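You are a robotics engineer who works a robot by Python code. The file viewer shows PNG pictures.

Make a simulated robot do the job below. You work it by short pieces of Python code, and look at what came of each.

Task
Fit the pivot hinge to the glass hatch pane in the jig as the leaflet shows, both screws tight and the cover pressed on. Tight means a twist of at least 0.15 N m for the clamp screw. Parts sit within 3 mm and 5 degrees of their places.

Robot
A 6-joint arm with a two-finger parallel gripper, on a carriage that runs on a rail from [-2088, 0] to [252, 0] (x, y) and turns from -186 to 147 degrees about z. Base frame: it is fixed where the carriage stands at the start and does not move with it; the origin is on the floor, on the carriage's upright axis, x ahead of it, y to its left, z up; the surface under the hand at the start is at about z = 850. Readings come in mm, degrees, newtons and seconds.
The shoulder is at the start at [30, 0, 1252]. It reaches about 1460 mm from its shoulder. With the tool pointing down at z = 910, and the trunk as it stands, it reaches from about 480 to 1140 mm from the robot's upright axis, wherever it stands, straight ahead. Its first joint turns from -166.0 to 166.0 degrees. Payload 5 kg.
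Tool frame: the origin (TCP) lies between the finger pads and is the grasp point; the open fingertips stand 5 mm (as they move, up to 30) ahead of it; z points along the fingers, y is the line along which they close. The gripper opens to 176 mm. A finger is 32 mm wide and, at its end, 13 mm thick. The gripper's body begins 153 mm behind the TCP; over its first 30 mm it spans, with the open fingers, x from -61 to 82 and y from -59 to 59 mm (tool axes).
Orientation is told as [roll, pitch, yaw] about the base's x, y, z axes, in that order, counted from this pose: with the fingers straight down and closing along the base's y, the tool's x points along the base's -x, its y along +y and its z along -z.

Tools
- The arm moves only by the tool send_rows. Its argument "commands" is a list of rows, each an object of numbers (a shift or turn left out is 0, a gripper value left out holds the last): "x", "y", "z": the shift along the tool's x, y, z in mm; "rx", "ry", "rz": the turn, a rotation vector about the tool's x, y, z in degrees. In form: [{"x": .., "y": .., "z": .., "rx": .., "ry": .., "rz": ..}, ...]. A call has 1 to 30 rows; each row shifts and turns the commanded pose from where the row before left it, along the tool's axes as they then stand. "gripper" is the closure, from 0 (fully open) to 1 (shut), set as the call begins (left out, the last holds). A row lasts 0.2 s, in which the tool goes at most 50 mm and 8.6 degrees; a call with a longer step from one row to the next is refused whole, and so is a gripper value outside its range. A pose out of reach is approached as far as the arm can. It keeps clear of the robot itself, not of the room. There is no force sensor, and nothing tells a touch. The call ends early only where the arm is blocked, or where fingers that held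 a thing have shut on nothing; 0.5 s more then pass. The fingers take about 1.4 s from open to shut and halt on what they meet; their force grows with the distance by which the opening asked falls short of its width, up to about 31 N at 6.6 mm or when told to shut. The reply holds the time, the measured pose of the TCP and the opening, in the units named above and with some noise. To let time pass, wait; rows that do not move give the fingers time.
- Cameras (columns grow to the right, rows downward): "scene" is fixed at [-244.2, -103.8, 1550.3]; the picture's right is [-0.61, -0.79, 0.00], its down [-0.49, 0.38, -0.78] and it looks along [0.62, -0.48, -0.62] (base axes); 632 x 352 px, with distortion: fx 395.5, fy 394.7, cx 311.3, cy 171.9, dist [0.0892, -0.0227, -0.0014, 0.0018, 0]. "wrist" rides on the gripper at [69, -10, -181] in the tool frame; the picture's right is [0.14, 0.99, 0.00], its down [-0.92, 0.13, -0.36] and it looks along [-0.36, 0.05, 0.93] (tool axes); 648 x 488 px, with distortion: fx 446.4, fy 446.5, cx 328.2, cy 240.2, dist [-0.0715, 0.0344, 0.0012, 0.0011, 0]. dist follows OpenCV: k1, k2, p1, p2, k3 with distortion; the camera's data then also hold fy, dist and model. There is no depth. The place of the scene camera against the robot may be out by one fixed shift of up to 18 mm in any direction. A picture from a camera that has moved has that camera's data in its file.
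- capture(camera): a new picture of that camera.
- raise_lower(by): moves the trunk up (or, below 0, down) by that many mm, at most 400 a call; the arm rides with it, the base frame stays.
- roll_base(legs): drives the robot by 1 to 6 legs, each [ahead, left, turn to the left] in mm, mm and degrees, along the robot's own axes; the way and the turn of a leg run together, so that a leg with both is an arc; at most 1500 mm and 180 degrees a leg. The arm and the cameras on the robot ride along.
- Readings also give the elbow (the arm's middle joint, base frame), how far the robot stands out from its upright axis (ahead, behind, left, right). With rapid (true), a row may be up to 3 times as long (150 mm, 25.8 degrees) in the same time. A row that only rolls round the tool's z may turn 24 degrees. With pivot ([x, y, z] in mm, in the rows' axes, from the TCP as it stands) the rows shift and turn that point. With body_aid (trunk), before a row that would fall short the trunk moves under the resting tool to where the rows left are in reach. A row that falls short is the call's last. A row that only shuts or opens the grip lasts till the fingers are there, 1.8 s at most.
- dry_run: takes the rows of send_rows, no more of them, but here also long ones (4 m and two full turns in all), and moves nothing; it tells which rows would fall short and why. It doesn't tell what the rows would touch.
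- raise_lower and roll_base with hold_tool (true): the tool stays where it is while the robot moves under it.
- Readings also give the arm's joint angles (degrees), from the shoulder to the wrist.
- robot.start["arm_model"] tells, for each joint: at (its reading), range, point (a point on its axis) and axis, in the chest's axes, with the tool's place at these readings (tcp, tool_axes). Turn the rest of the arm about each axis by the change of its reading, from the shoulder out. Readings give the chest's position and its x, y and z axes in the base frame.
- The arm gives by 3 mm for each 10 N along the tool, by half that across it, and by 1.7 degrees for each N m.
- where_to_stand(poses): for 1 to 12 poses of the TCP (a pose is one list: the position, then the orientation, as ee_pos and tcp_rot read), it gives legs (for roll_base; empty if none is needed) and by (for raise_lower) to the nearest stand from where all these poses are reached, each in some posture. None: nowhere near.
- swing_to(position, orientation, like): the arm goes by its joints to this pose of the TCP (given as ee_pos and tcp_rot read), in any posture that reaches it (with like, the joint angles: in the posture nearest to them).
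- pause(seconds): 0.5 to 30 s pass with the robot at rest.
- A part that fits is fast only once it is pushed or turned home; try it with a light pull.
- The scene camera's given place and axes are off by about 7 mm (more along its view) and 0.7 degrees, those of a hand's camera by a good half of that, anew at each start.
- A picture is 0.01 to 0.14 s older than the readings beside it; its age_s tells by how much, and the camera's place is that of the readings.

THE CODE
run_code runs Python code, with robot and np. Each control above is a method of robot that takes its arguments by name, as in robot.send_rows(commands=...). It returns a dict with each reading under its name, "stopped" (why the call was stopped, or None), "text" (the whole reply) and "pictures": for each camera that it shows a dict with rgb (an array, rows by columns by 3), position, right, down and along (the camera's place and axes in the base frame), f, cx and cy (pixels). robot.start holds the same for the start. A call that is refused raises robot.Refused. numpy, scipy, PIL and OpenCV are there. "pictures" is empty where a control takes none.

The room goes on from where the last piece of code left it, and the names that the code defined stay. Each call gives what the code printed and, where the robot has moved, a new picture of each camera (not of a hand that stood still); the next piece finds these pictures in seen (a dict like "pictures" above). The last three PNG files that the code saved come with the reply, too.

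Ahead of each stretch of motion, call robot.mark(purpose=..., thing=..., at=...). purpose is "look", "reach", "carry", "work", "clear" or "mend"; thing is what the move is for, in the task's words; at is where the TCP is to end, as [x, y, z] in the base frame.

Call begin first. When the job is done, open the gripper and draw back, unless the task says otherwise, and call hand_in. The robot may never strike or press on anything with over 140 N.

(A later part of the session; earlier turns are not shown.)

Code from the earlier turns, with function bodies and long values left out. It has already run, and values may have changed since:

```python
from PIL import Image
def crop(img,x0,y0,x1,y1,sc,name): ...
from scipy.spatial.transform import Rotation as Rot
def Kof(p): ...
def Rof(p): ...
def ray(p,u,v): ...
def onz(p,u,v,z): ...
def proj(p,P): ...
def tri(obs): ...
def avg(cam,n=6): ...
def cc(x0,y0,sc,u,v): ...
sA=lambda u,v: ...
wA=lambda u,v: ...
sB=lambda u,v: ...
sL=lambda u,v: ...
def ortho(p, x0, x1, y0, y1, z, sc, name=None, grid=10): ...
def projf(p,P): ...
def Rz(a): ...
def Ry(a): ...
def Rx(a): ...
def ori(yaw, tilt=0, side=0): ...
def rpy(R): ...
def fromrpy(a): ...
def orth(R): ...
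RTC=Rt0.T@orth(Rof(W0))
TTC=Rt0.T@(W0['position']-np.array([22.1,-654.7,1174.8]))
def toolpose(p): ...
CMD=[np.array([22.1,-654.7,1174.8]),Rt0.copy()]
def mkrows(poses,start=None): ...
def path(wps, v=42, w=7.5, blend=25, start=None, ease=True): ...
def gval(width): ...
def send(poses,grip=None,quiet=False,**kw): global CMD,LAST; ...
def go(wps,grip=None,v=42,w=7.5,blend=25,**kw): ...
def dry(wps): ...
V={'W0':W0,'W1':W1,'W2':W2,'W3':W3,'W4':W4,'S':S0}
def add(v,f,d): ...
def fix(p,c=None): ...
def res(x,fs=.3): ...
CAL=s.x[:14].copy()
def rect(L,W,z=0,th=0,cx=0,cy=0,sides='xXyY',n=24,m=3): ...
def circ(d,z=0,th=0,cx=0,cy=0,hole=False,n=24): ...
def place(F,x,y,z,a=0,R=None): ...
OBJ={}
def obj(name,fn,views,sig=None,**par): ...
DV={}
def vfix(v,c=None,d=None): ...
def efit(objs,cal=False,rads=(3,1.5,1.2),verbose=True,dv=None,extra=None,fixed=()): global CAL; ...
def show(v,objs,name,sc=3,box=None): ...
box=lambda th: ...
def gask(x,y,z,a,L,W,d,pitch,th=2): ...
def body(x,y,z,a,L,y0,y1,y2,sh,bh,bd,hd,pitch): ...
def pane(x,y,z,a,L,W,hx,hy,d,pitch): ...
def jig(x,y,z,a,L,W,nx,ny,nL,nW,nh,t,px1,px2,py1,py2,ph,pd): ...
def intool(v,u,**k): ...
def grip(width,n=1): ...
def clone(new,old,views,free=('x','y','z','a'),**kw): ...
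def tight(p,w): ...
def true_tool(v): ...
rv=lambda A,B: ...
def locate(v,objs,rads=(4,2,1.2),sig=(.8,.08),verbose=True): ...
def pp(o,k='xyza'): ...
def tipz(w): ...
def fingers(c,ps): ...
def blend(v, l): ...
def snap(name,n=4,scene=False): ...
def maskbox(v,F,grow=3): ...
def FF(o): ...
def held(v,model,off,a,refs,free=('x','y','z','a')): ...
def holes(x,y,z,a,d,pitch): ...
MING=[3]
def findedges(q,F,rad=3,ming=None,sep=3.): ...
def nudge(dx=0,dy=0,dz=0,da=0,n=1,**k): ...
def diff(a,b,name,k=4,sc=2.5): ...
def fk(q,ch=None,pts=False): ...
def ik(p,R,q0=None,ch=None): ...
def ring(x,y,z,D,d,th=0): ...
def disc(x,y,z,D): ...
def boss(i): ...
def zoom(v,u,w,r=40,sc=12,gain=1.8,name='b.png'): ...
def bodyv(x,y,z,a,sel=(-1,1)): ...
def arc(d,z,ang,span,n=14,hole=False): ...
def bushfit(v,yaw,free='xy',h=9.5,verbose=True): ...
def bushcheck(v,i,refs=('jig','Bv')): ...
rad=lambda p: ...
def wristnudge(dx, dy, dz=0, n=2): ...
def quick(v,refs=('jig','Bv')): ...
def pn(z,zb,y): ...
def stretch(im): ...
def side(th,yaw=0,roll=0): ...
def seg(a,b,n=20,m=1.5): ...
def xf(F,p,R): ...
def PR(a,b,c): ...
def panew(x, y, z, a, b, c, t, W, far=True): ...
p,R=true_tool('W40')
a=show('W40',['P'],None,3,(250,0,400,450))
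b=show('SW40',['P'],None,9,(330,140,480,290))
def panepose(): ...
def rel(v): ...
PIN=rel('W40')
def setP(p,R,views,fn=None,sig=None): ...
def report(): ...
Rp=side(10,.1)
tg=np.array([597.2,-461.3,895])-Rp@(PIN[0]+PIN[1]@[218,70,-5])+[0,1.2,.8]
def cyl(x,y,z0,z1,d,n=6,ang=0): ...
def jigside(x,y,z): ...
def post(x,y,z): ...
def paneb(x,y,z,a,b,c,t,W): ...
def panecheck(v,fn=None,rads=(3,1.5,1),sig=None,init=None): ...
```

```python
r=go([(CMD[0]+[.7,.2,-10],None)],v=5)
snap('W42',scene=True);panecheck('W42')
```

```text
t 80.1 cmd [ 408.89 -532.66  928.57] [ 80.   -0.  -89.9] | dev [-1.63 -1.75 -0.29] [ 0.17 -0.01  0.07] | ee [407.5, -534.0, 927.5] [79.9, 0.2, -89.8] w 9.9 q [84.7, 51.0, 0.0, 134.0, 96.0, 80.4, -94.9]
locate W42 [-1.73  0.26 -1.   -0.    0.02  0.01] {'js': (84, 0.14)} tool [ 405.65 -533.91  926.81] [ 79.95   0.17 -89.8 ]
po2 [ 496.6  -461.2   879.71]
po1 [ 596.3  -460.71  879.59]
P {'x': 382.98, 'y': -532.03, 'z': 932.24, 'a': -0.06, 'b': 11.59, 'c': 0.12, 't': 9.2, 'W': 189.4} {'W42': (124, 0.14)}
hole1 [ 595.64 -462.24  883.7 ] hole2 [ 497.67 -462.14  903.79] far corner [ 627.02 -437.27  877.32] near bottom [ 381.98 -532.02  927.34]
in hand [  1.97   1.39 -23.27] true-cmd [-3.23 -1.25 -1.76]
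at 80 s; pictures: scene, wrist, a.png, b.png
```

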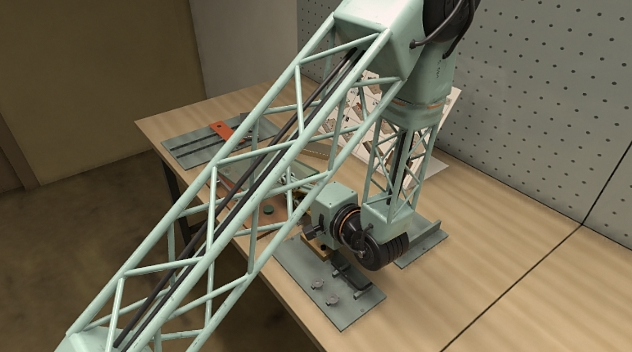

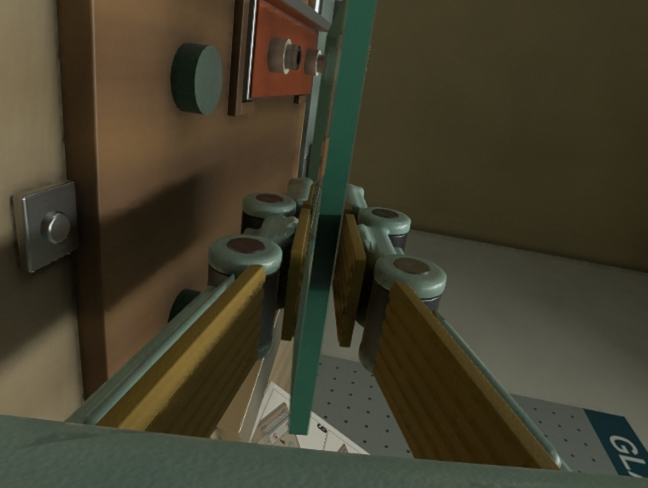

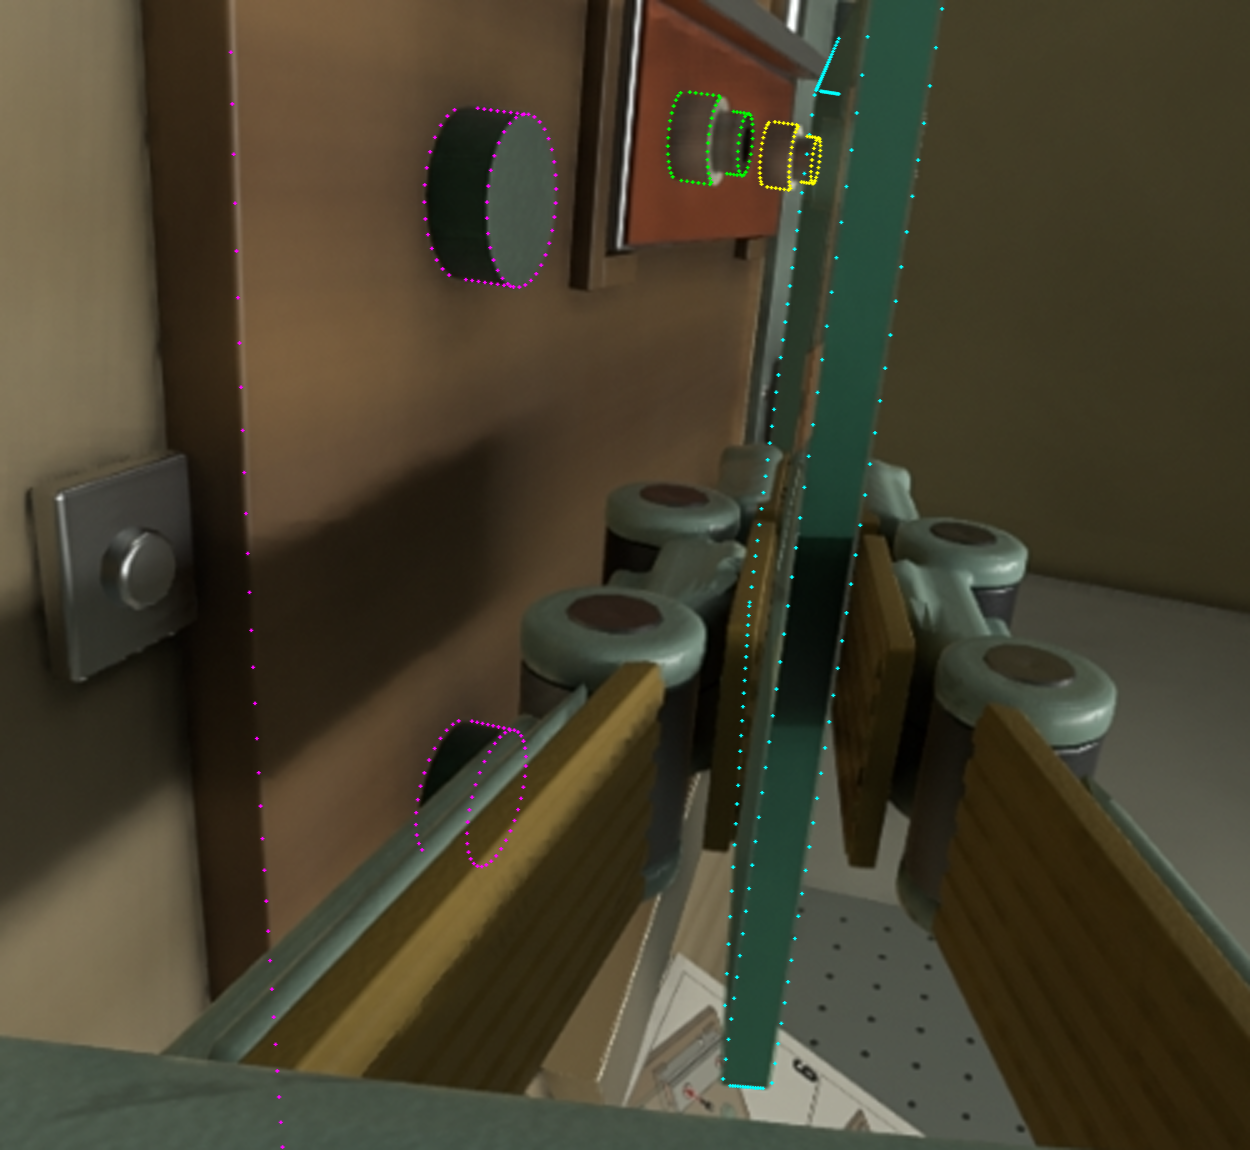

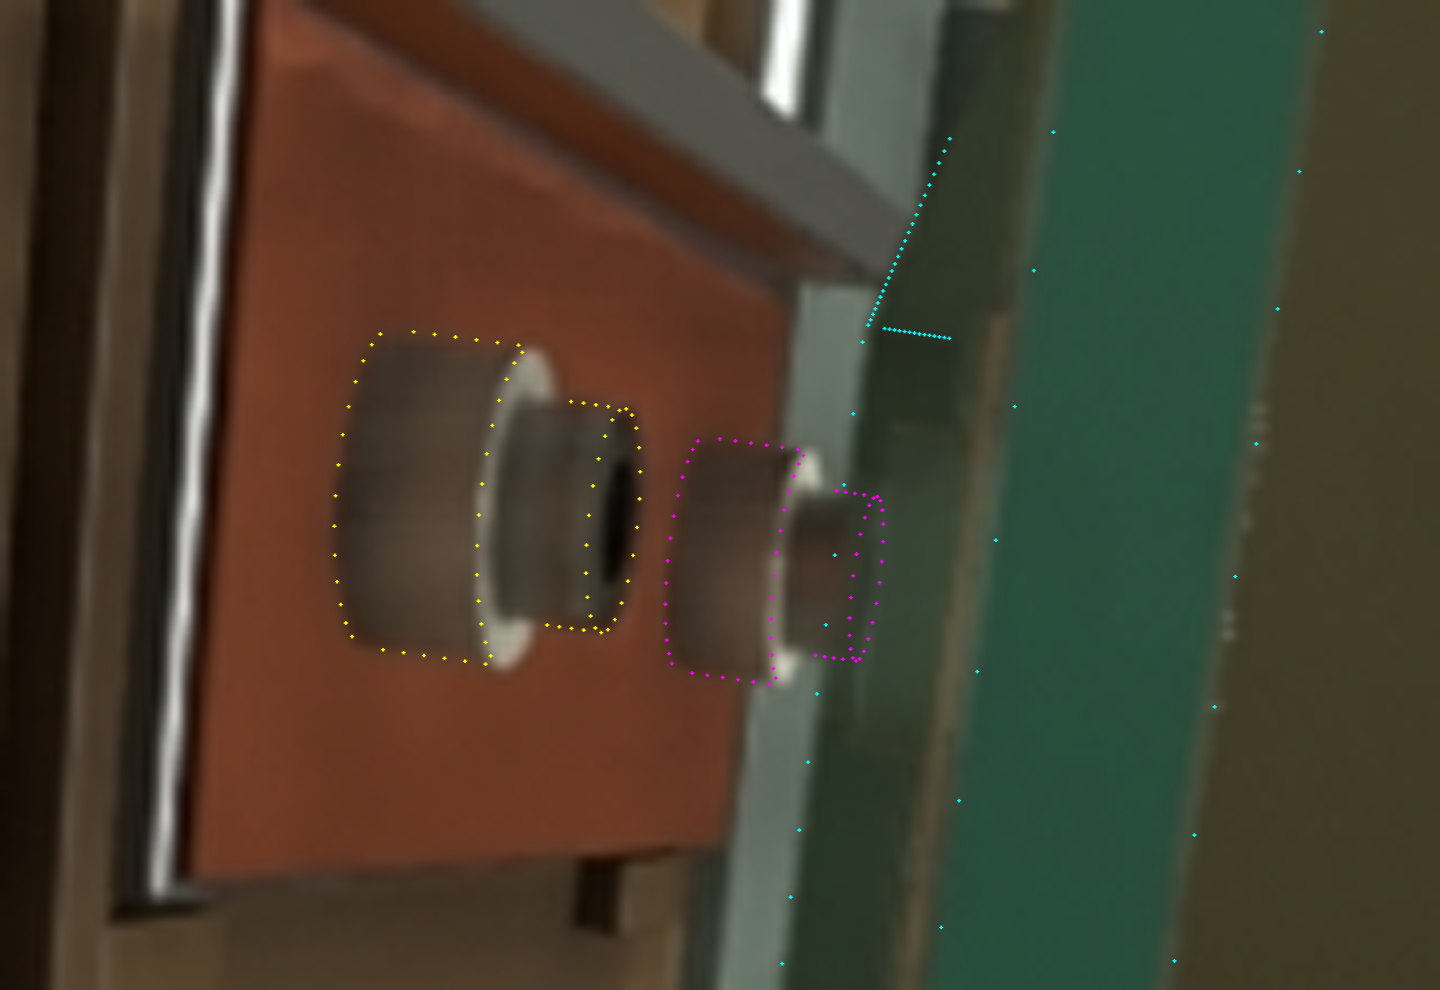

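```python
nudge(1.0,.6,-2.5,.2,n=3)
snap('W43',scene=True);panecheck('W43')
a,A=panepose();HS=xf(cyl(118,70,-5,5,20.8,8)+cyl(218,70,-5,5,20.8,8),a,A)
im=show('W43',['po1',HS],None,16,(300,20,370,100));Image.fromarray(np.clip(im*2.,0,255).astype(np.uint8)).save('a.png')
```

```text
t 81.8 cmd [ 409.89 -532.06  926.07] [ 80.   -0.  -89.7] | dev [-0.54 -2.74  1.05] [ 0.1   0.   -0.47] | ee [410.4, -531.7, 927.1] [79.9, 0.1, -90.0] w 9.9 q [84.4, 51.2, 0.0, 134.2, 96.5, 80.5, -95.4]
locate W43 [-0.98  0.01 -0.24  0.    0.02 -0.  ] {'js': (24, 0.2)} tool [ 408.88 -533.25  926.8 ] [ 79.95   0.1  -90.12]
po2 [ 496.6  -461.72  880.65]
po1 [ 596.3  -461.64  879.55]
P {'x': 385.91, 'y': -530.81, 'z': 932.27, 'a': -0.48, 'b': 11.58, 'c': 0.03, 't': 9.2, 'W': 189.4} {'W43': (122, 0.14)}
hole1 [ 599.06 -462.61  883.66] hole2 [ 501.1  -461.78  903.73] far corner [ 630.62 -437.87  877.25] near bottom [ 384.91 -530.8   927.38]
in hand [  2.4    1.38 -23.58] true-cmd [-1.01 -1.19  0.73]
at 82 s; pictures: scene, wrist, b.png, a.png
```

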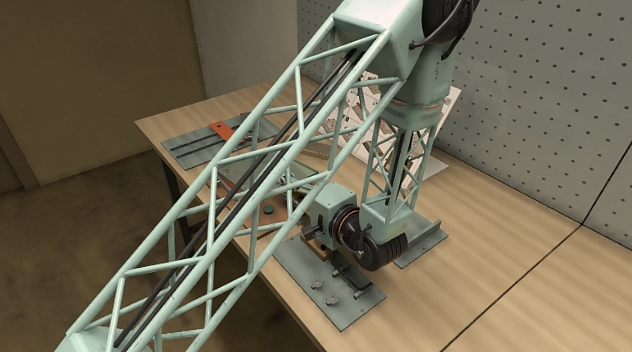

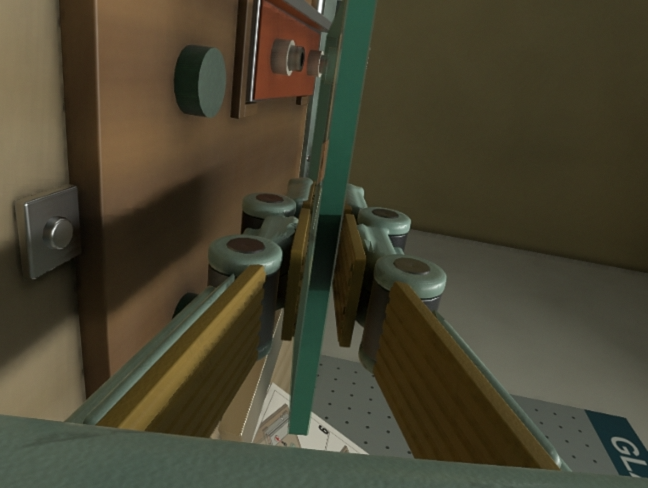

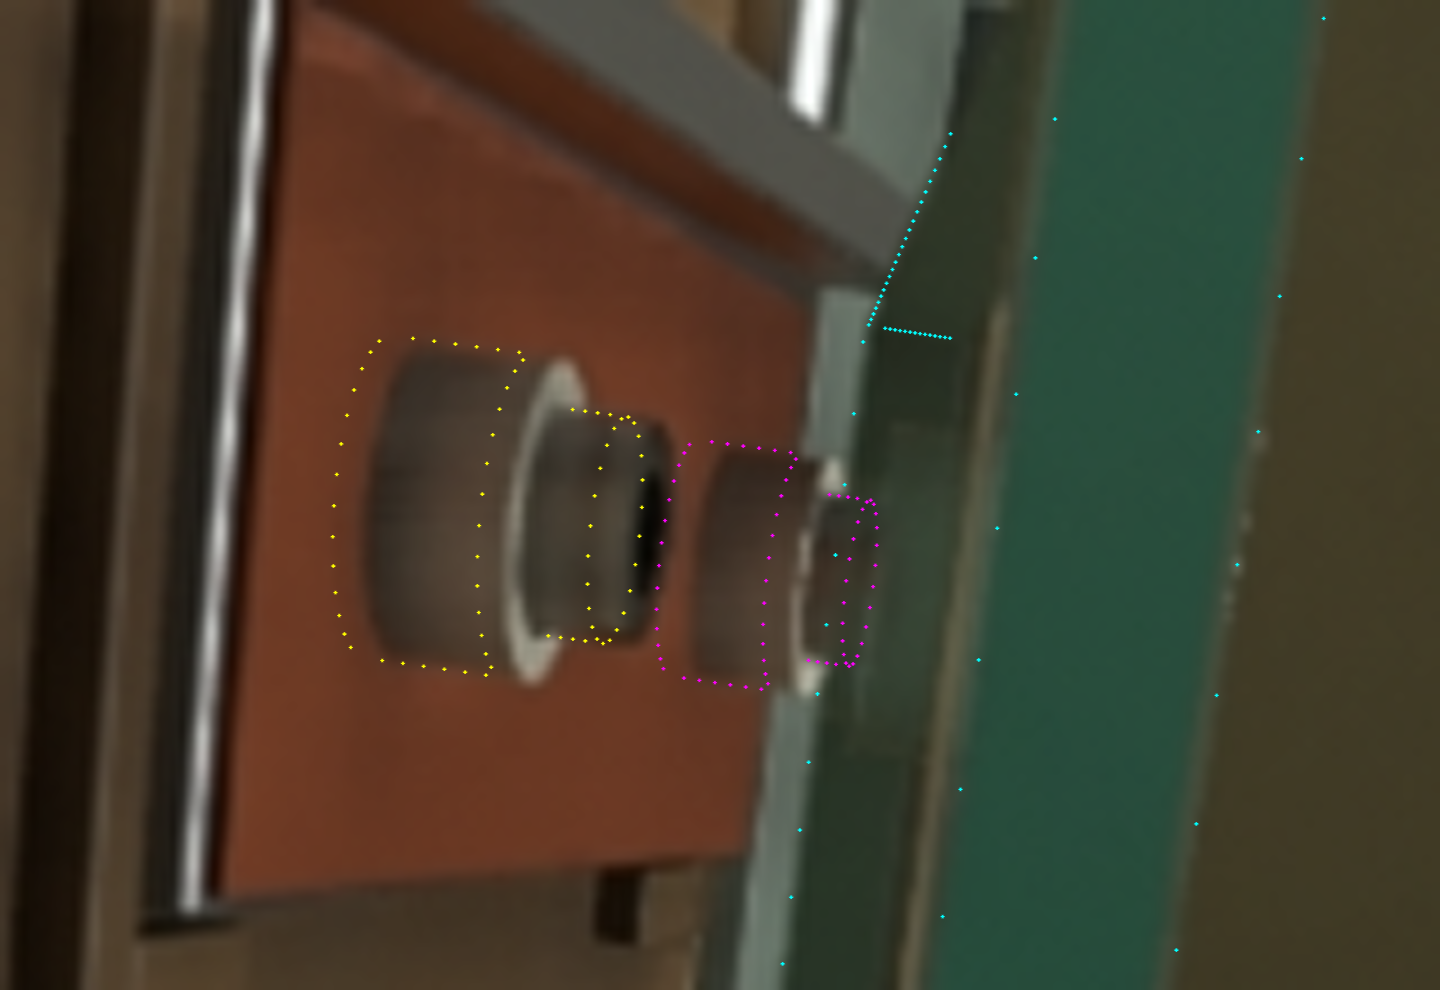

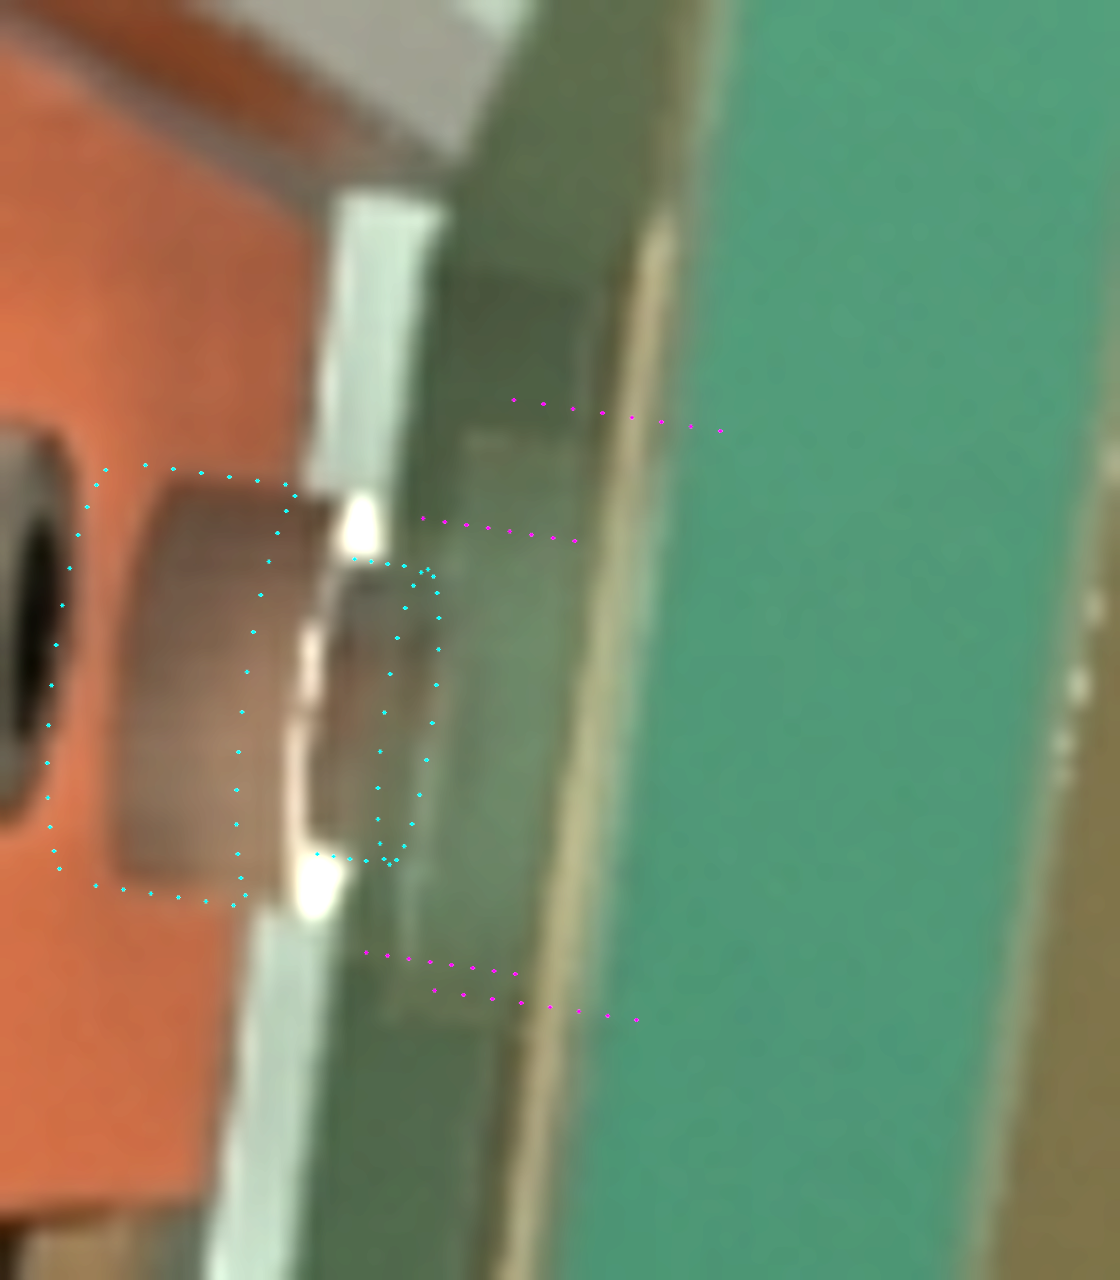

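```python
def paneb(x,y,z,a,b,c,t,W):
    h=t/2;w=W/2
    F=[seg([0,-w,h],[0,w,h],30),seg([0,-w,-h],[0,w,-h],30),seg([0,-w,-h],[0,-w,h],20),seg([249.7,94.7,-h],[249.7,94.7,h],20)]
    F+=[seg([249.5,w,-5],[249.5,-w,-5],30)]+cyl(118,70,-7.2,-1.8,20.8,14,2)
    return xf(F,[x,y,z],PR(a,b,c))
def guess(v,p,R):
    q=fix(V[v]);DV[v]=np.r_[p+R@(TTC+CAL[:3])-q['position'],rv(R,q['tR'])]
def rebase(v,p,R):
    V[v]['position']=p+R@TTC;V[v]['right'],V[v]['down'],V[v]['along']=(R@RTC).T;DV.pop(v,None)
obj('posts',lambda x:np.vstack([post(496.6,-461.5,879.8),post(596.3,-461.25,879.8)[:40]]),[],x=0)
PIN=(np.array([.5,1.4,-22]),PIN[1])
def panecheck(v,fn=None,rads=(3,1.5,1),sig=None,init=None,refs=('js','posts')):
    if not V[v].get('reb'):
        p,R=toolpose(V[v]);rebase(v,p+[-1.7,0,-1],R);V[v]['reb']=1
    locate(v,list(refs),rads=(7,4,2,1.2),sig=(1,.15))
    for n,c in(('po2',(496.6,-461.5)),('po1',(596.3,-461.25))):
        obj(n,post,[v],sig=dict(x=.05),x=c[0],y=c[1],z=879.8);efit([n],rads=(2,1),verbose=False);print(n,pp(n,'xyz'))
    m=V[v]['mask'];k=np.zeros_like(m);k[176:262]=1;k[440:]=1;V[v]['mask']=k
    setP(*true_tool(v),[v],fn,sig or dict(W=0,t=0,x=1.5,y=.4,a=.5));MING[0]=1.2
    if init: OBJ['P']['par'].update(init);OBJ['P']['p0'].update(init)
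    efit(['P'],rads=rads);MING[0]=3;V[v]['mask']=m;report();print('in hand',rel(v)[0],'true-cmd',true_tool(v)[0]-CMD[0])
    show(v,['P','js','po1','po2'],'a.png',2.5,(0,0,500,460));im=show(v,['P','po1','po2'],None,9,(230,0,390,110));Image.fromarray(np.clip(im*1.7,0,255).astype(np.uint8)).save('b.png')
for v in('W41','W42','W43'): panecheck(v)
diff('W42','W43','c.png',3,2)
```

```text
locate W41 [-0.69 -0.48  0.32 -0.04  0.   -0.01] {'js': (86, 0.18), 'posts': (107, 0.17)} tool [ 405.34 -533.67  937.47] [ 79.93   0.12 -89.63]
po2 [ 496.6  -461.46  879.8 ]
po1 [ 596.3  -461.28  879.78]
P {'x': 383.72, 'y': -533.61, 'z': 942.41, 'a': 0.52, 'b': 11.63, 'c': 0.42, 't': 9.2, 'W': 189.4} {'W41': (132, 0.12)}
hole1 [ 595.69 -461.65  894.08] hole2 [ 497.75 -462.54  914.23] far corner [ 626.85 -436.37  887.81] near bottom [ 382.71 -533.58  937.52]
in hand [  0.21   1.09 -22.15] true-cmd [-4.55 -1.61 11.4 ]
locate W42 [-0.01  0.79 -0.17 -0.05 -0.02 -0.14] {'js': (84, 0.15), 'posts': (106, 0.2)} tool [ 405.52 -533.88  926.85] [ 80.     0.13 -89.95]
po2 [ 496.6  -461.44  879.79]
po1 [ 596.3  -461.21  879.76]
P {'x': 383.83, 'y': -533.58, 'z': 931.74, 'a': 0.15, 'b': 11.46, 'c': 0.44, 't': 9.2, 'W': 189.4} {'W42': (130, 0.13)}
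hole1 [ 596.41 -462.99  884.04] hole2 [ 498.4  -463.24  903.92] far corner [ 627.74 -437.9   877.87] near bottom [ 382.84 -533.54  926.84]
in hand [  0.32   1.06 -22.21] true-cmd [-4.37 -1.82  0.78]
locate W43 [-0.83 -0.18 -1.69 -0.07  0.01  0.11] {'js': (83, 0.16), 'posts': (106, 0.22)} tool [ 407.47 -533.1   924.45] [ 79.95   0.03 -90.  ]
po2 [ 496.6  -461.45  879.8 ]
po1 [ 596.3  -461.34  879.72]
P {'x': 385.8, 'y': -532.83, 'z': 929.41, 'a': 0.1, 'b': 11.5, 'c': 0.31, 't': 9.2, 'W': 189.4} {'W43': (130, 0.13)}
hole1 [ 598.38 -462.44  881.42] hole2 [ 500.39 -462.61  901.35] far corner [ 629.72 -437.38  875.17] near bottom [ 384.8  -532.81  924.51]
in hand [  0.27   1.1  -22.2 ] true-cmd [-2.42 -1.04 -1.62]
at 82 s; pictures: a.png, b.png, c.png
```

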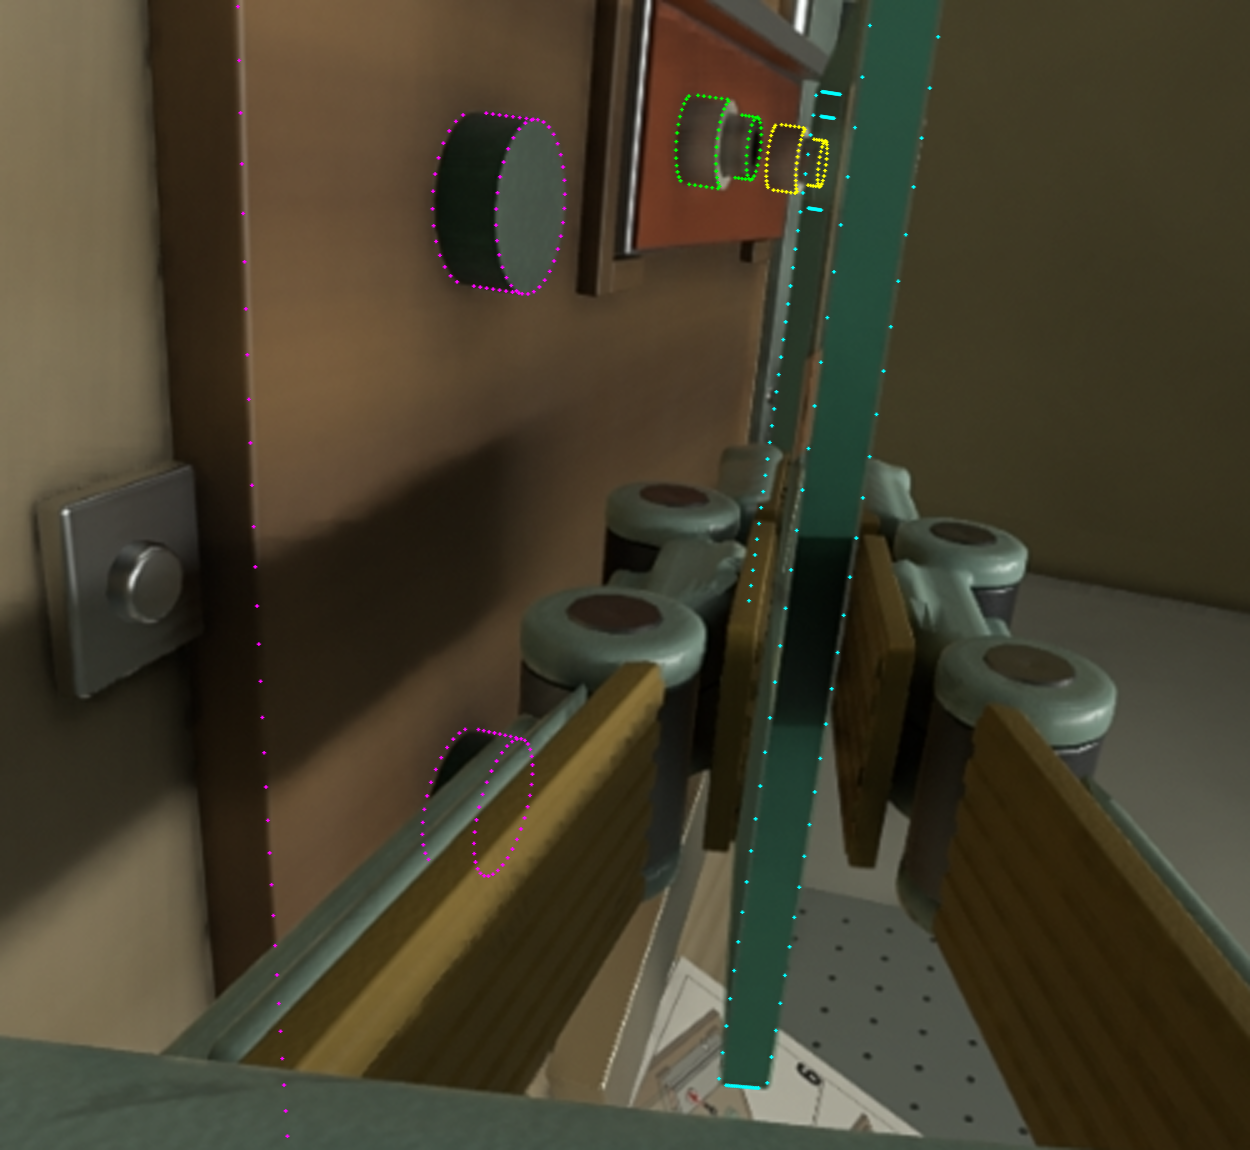

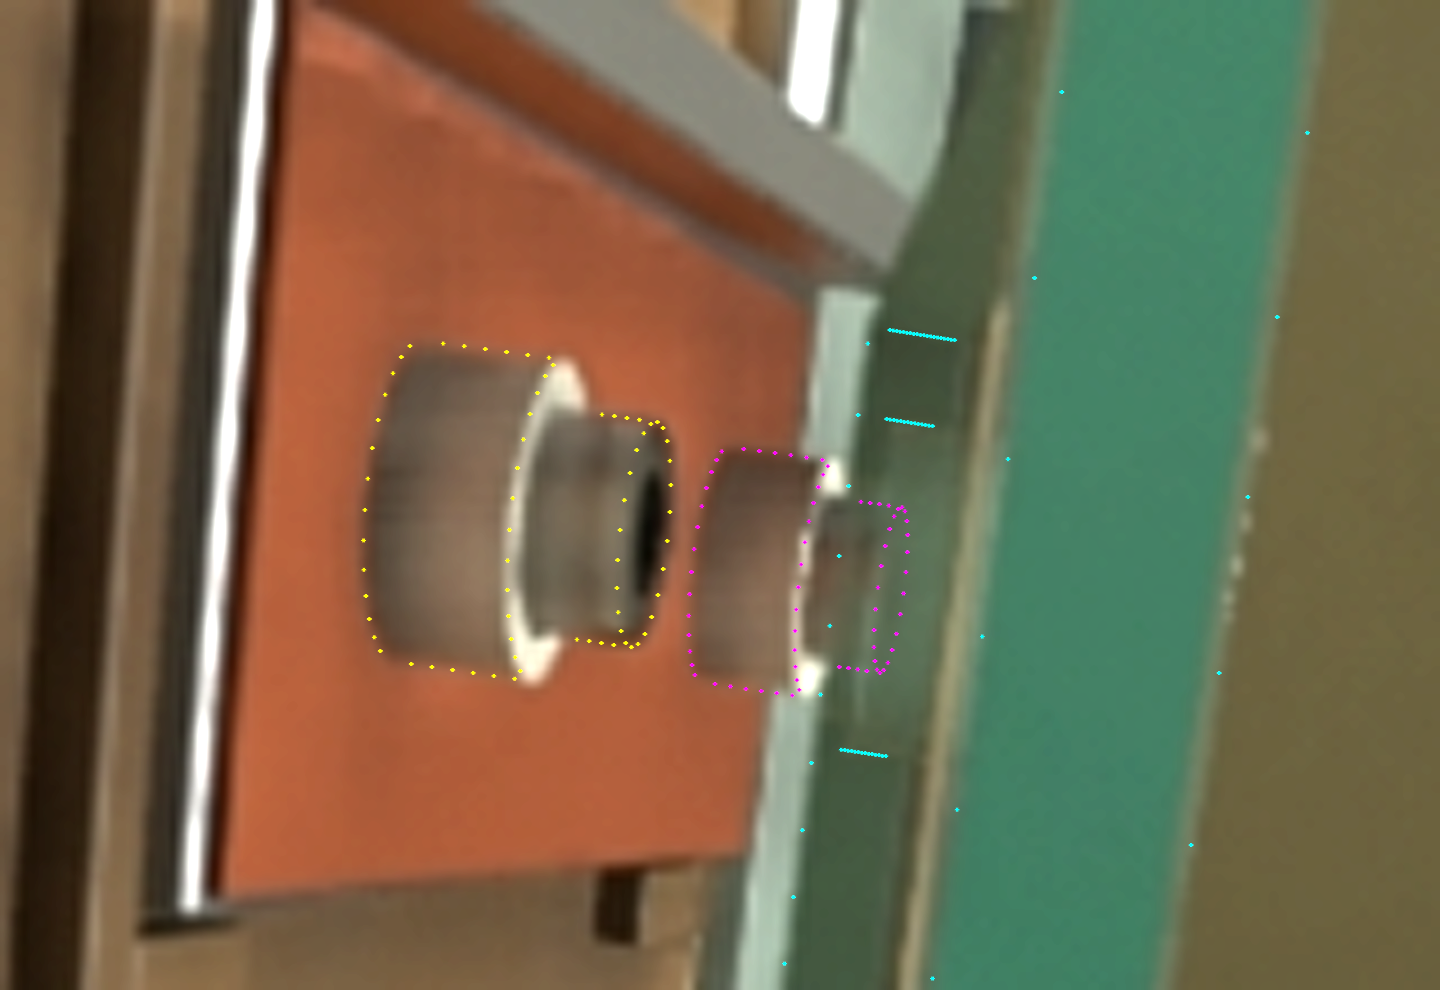

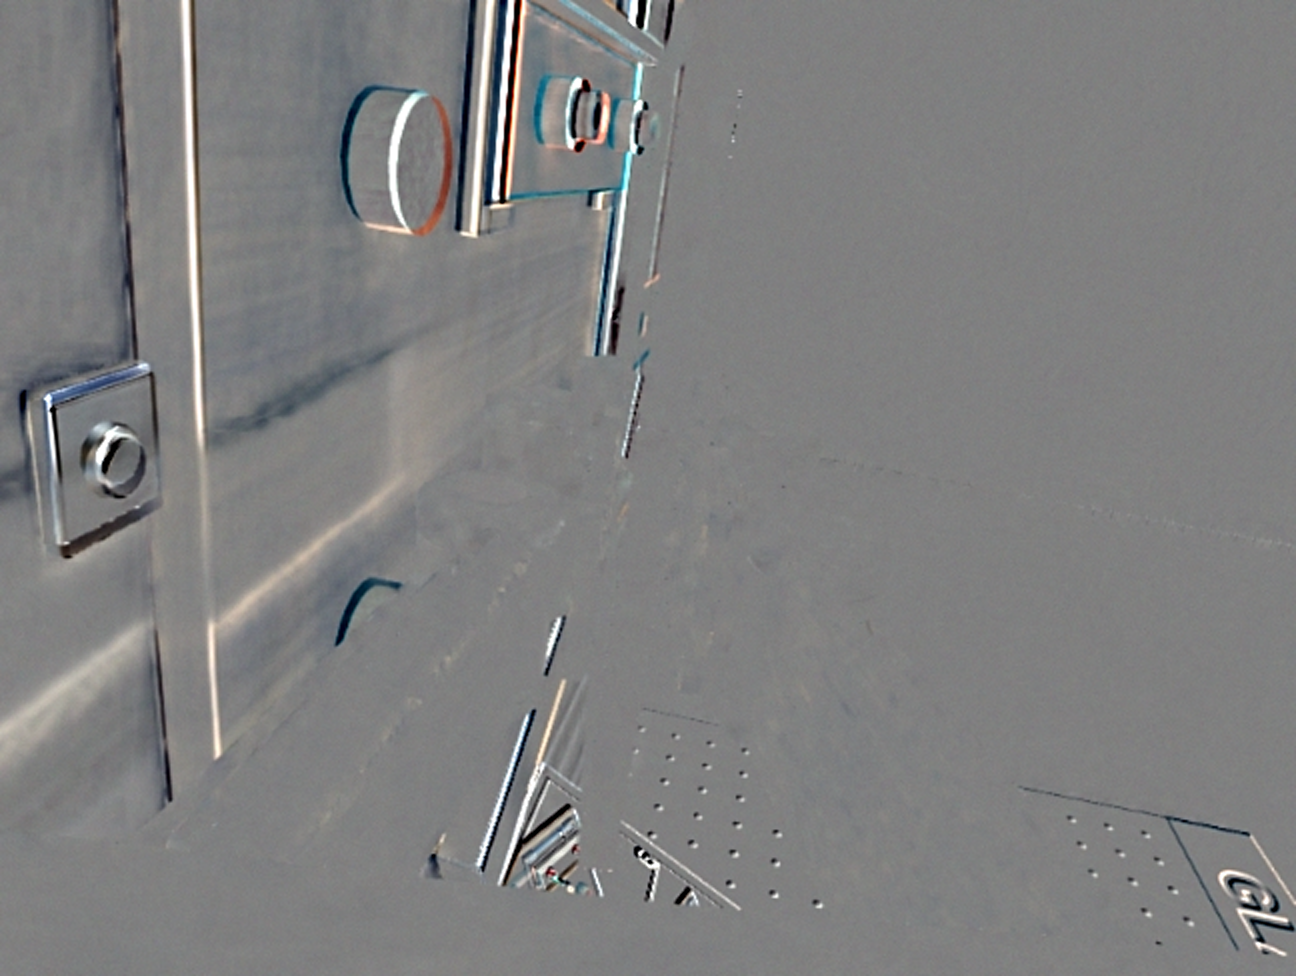

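```python
PIN=rel('W43')
nudge(-1.7,1.1,-1.0,0,n=3)
snap('W44');panecheck('W44')
```

```text
t 82.7 cmd [ 408.19 -530.96  925.07] [ 80.   -0.  -89.7] | dev [-0.82 -0.59 -0.4 ] [ 0.05 -0.09 -0.48] | ee [407.4, -530.8, 924.5] [80.0, 0.1, -90.1] w 9.9 q [84.7, 51.3, 0.0, 134.5, 96.4, 80.6, -95.8]
locate W44 [-0.68 -0.19  0.2  -0.11  0.    0.01] {'js': (83, 0.19), 'posts': (102, 0.21)} tool [ 405.01 -531.4   923.9 ] [ 80.06  -0.05 -90.15]
po2 [ 496.6  -461.52  879.81]
po1 [ 596.3  -461.18  879.62]
P {'x': 383.31, 'y': -531.03, 'z': 928.79, 'a': -0.07, 'b': 11.38, 'c': 0.24, 't': 9.2, 'W': 189.4} {'W44': (128, 0.11)}
hole1 [ 596.19 -461.29  881.16] hole2 [ 498.15 -461.16  900.89] far corner [ 627.61 -436.33  874.95] near bottom [ 382.33 -531.01  923.89]
in hand [  0.31   1.07 -22.21] true-cmd [-3.18 -0.44 -1.17]
at 83 s; pictures: scene, wrist, a.png, b.png
```

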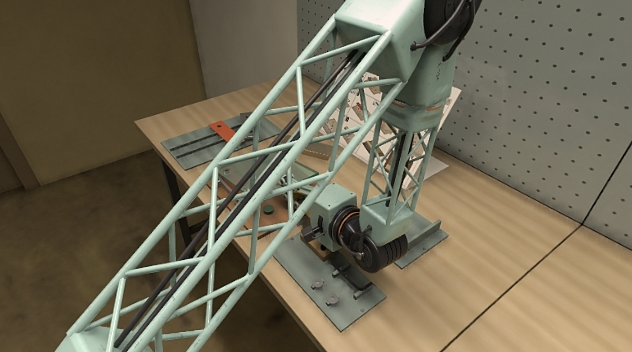

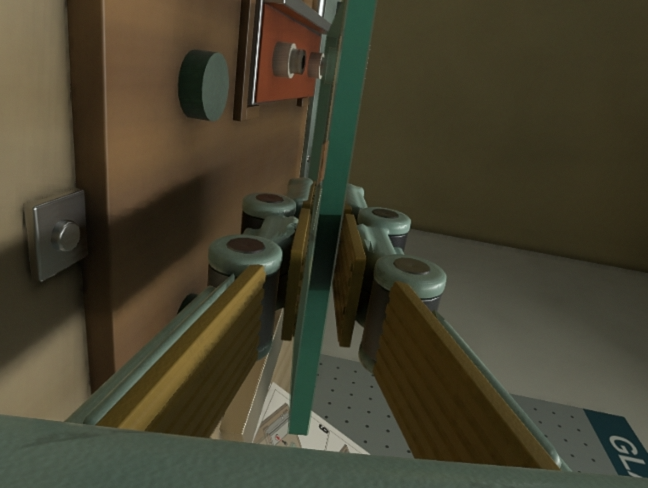

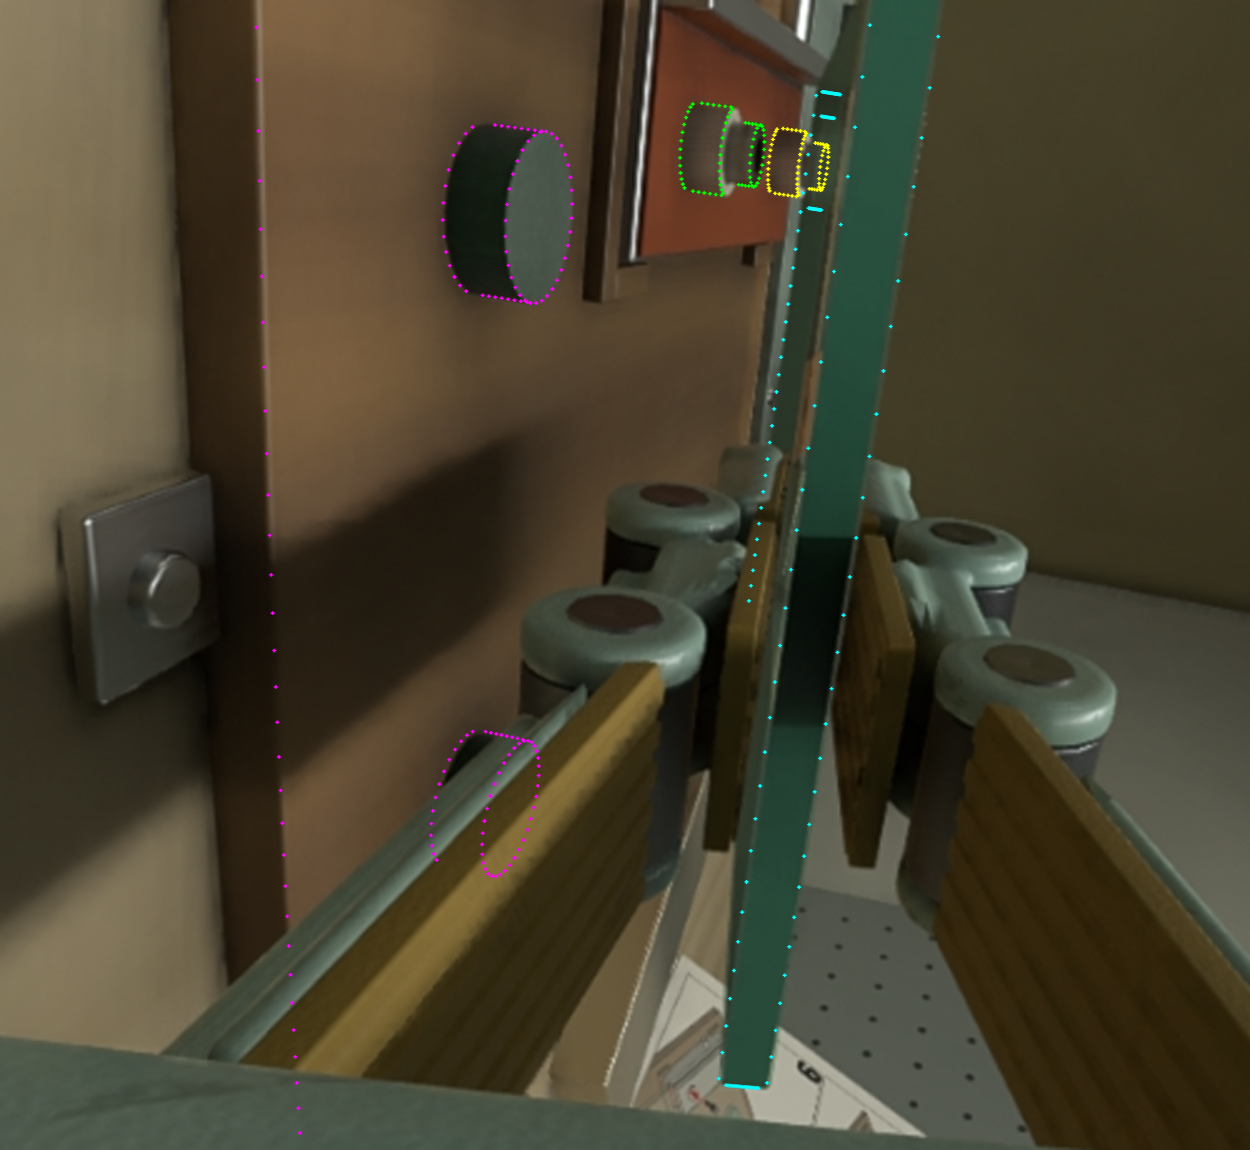

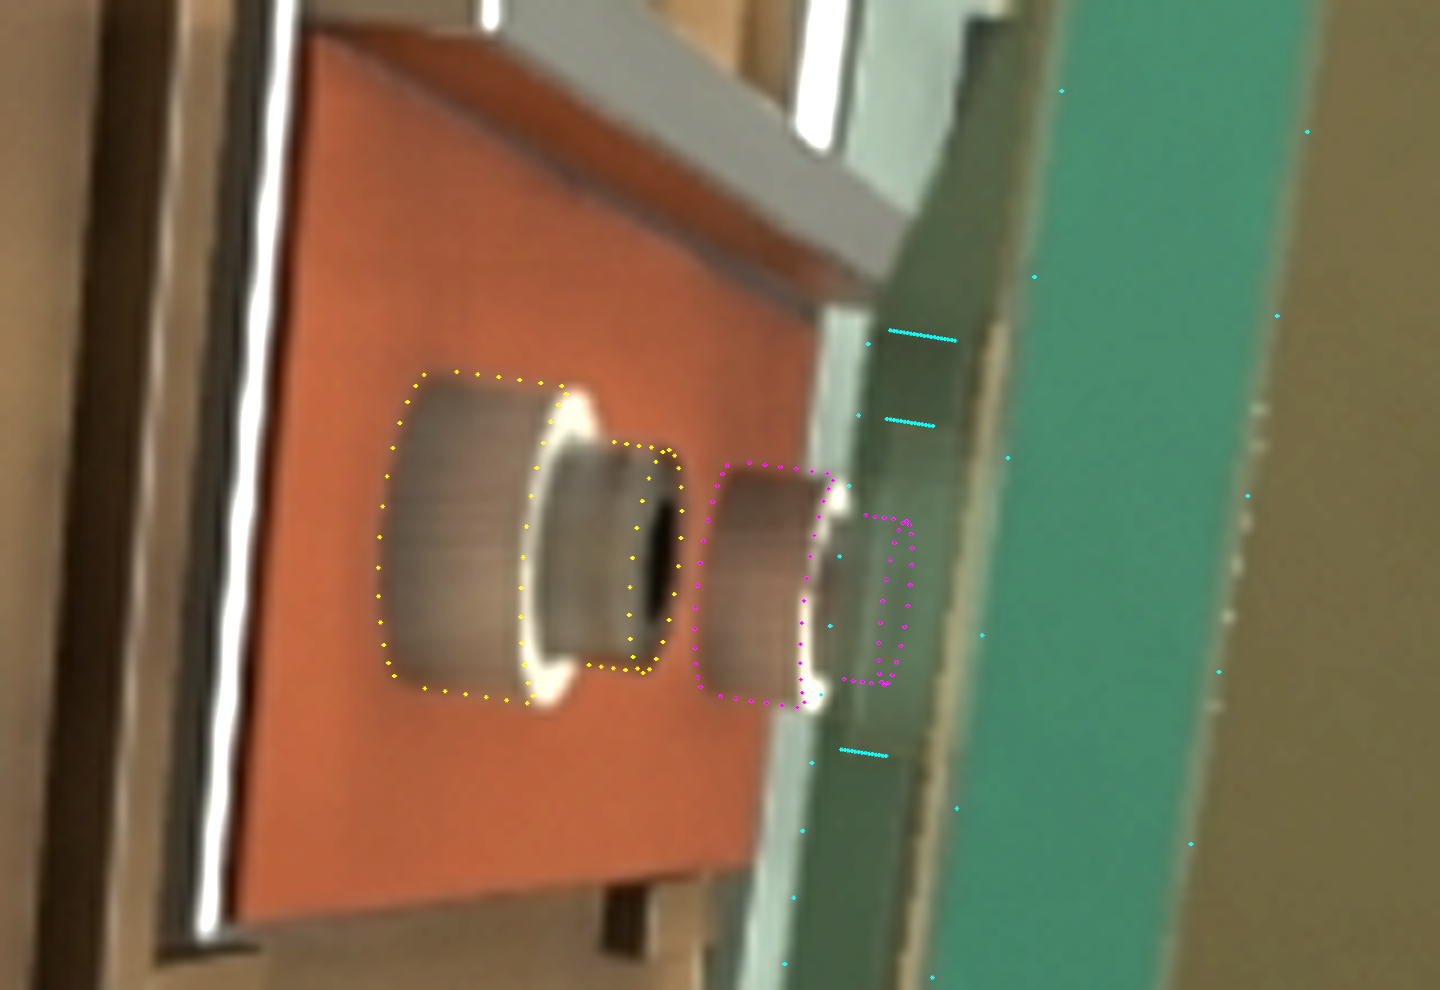

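```python
nudge(0,0,-5.2,0,n=4)
snap('W45');panecheck('W45')
```

```text
t 83.6 cmd [ 408.19 -530.96  919.87] [ 80.   -0.  -89.7] | dev [-0.26 -1.84  0.22] [ 0.27 -0.47 -0.29] | ee [408.5, -530.9, 920.7] [80.4, 0.3, -89.9] w 9.9 q [84.7, 52.0, 0.0, 134.1, 96.2, 81.0, -96.0]
locate W45 [-0.97  0.08  0.16 -0.    0.07  0.02] {'js': (83, 0.16), 'posts': (100, 0.27)} tool [ 405.54 -531.7   919.33] [ 80.38   0.28 -89.94]
po2 [ 496.6  -461.48  879.74]
po1 [ 596.3  -461.38  880.12]
P {'x': 383.79, 'y': -531.42, 'z': 924.07, 'a': 0.19, 'b': 11.07, 'c': 0.6, 't': 9.2, 'W': 189.4} {'W45': (132, 0.12)}
hole1 [ 596.69 -460.68  878.04] hole2 [ 498.55 -460.99  897.24] far corner [ 628.06 -435.57  872.16] near bottom [ 382.83 -531.37  919.17]
in hand [  0.33   1.04 -22.24] true-cmd [-2.64 -0.74 -0.54]
at 84 s; pictures: scene, wrist, a.png, b.png
```

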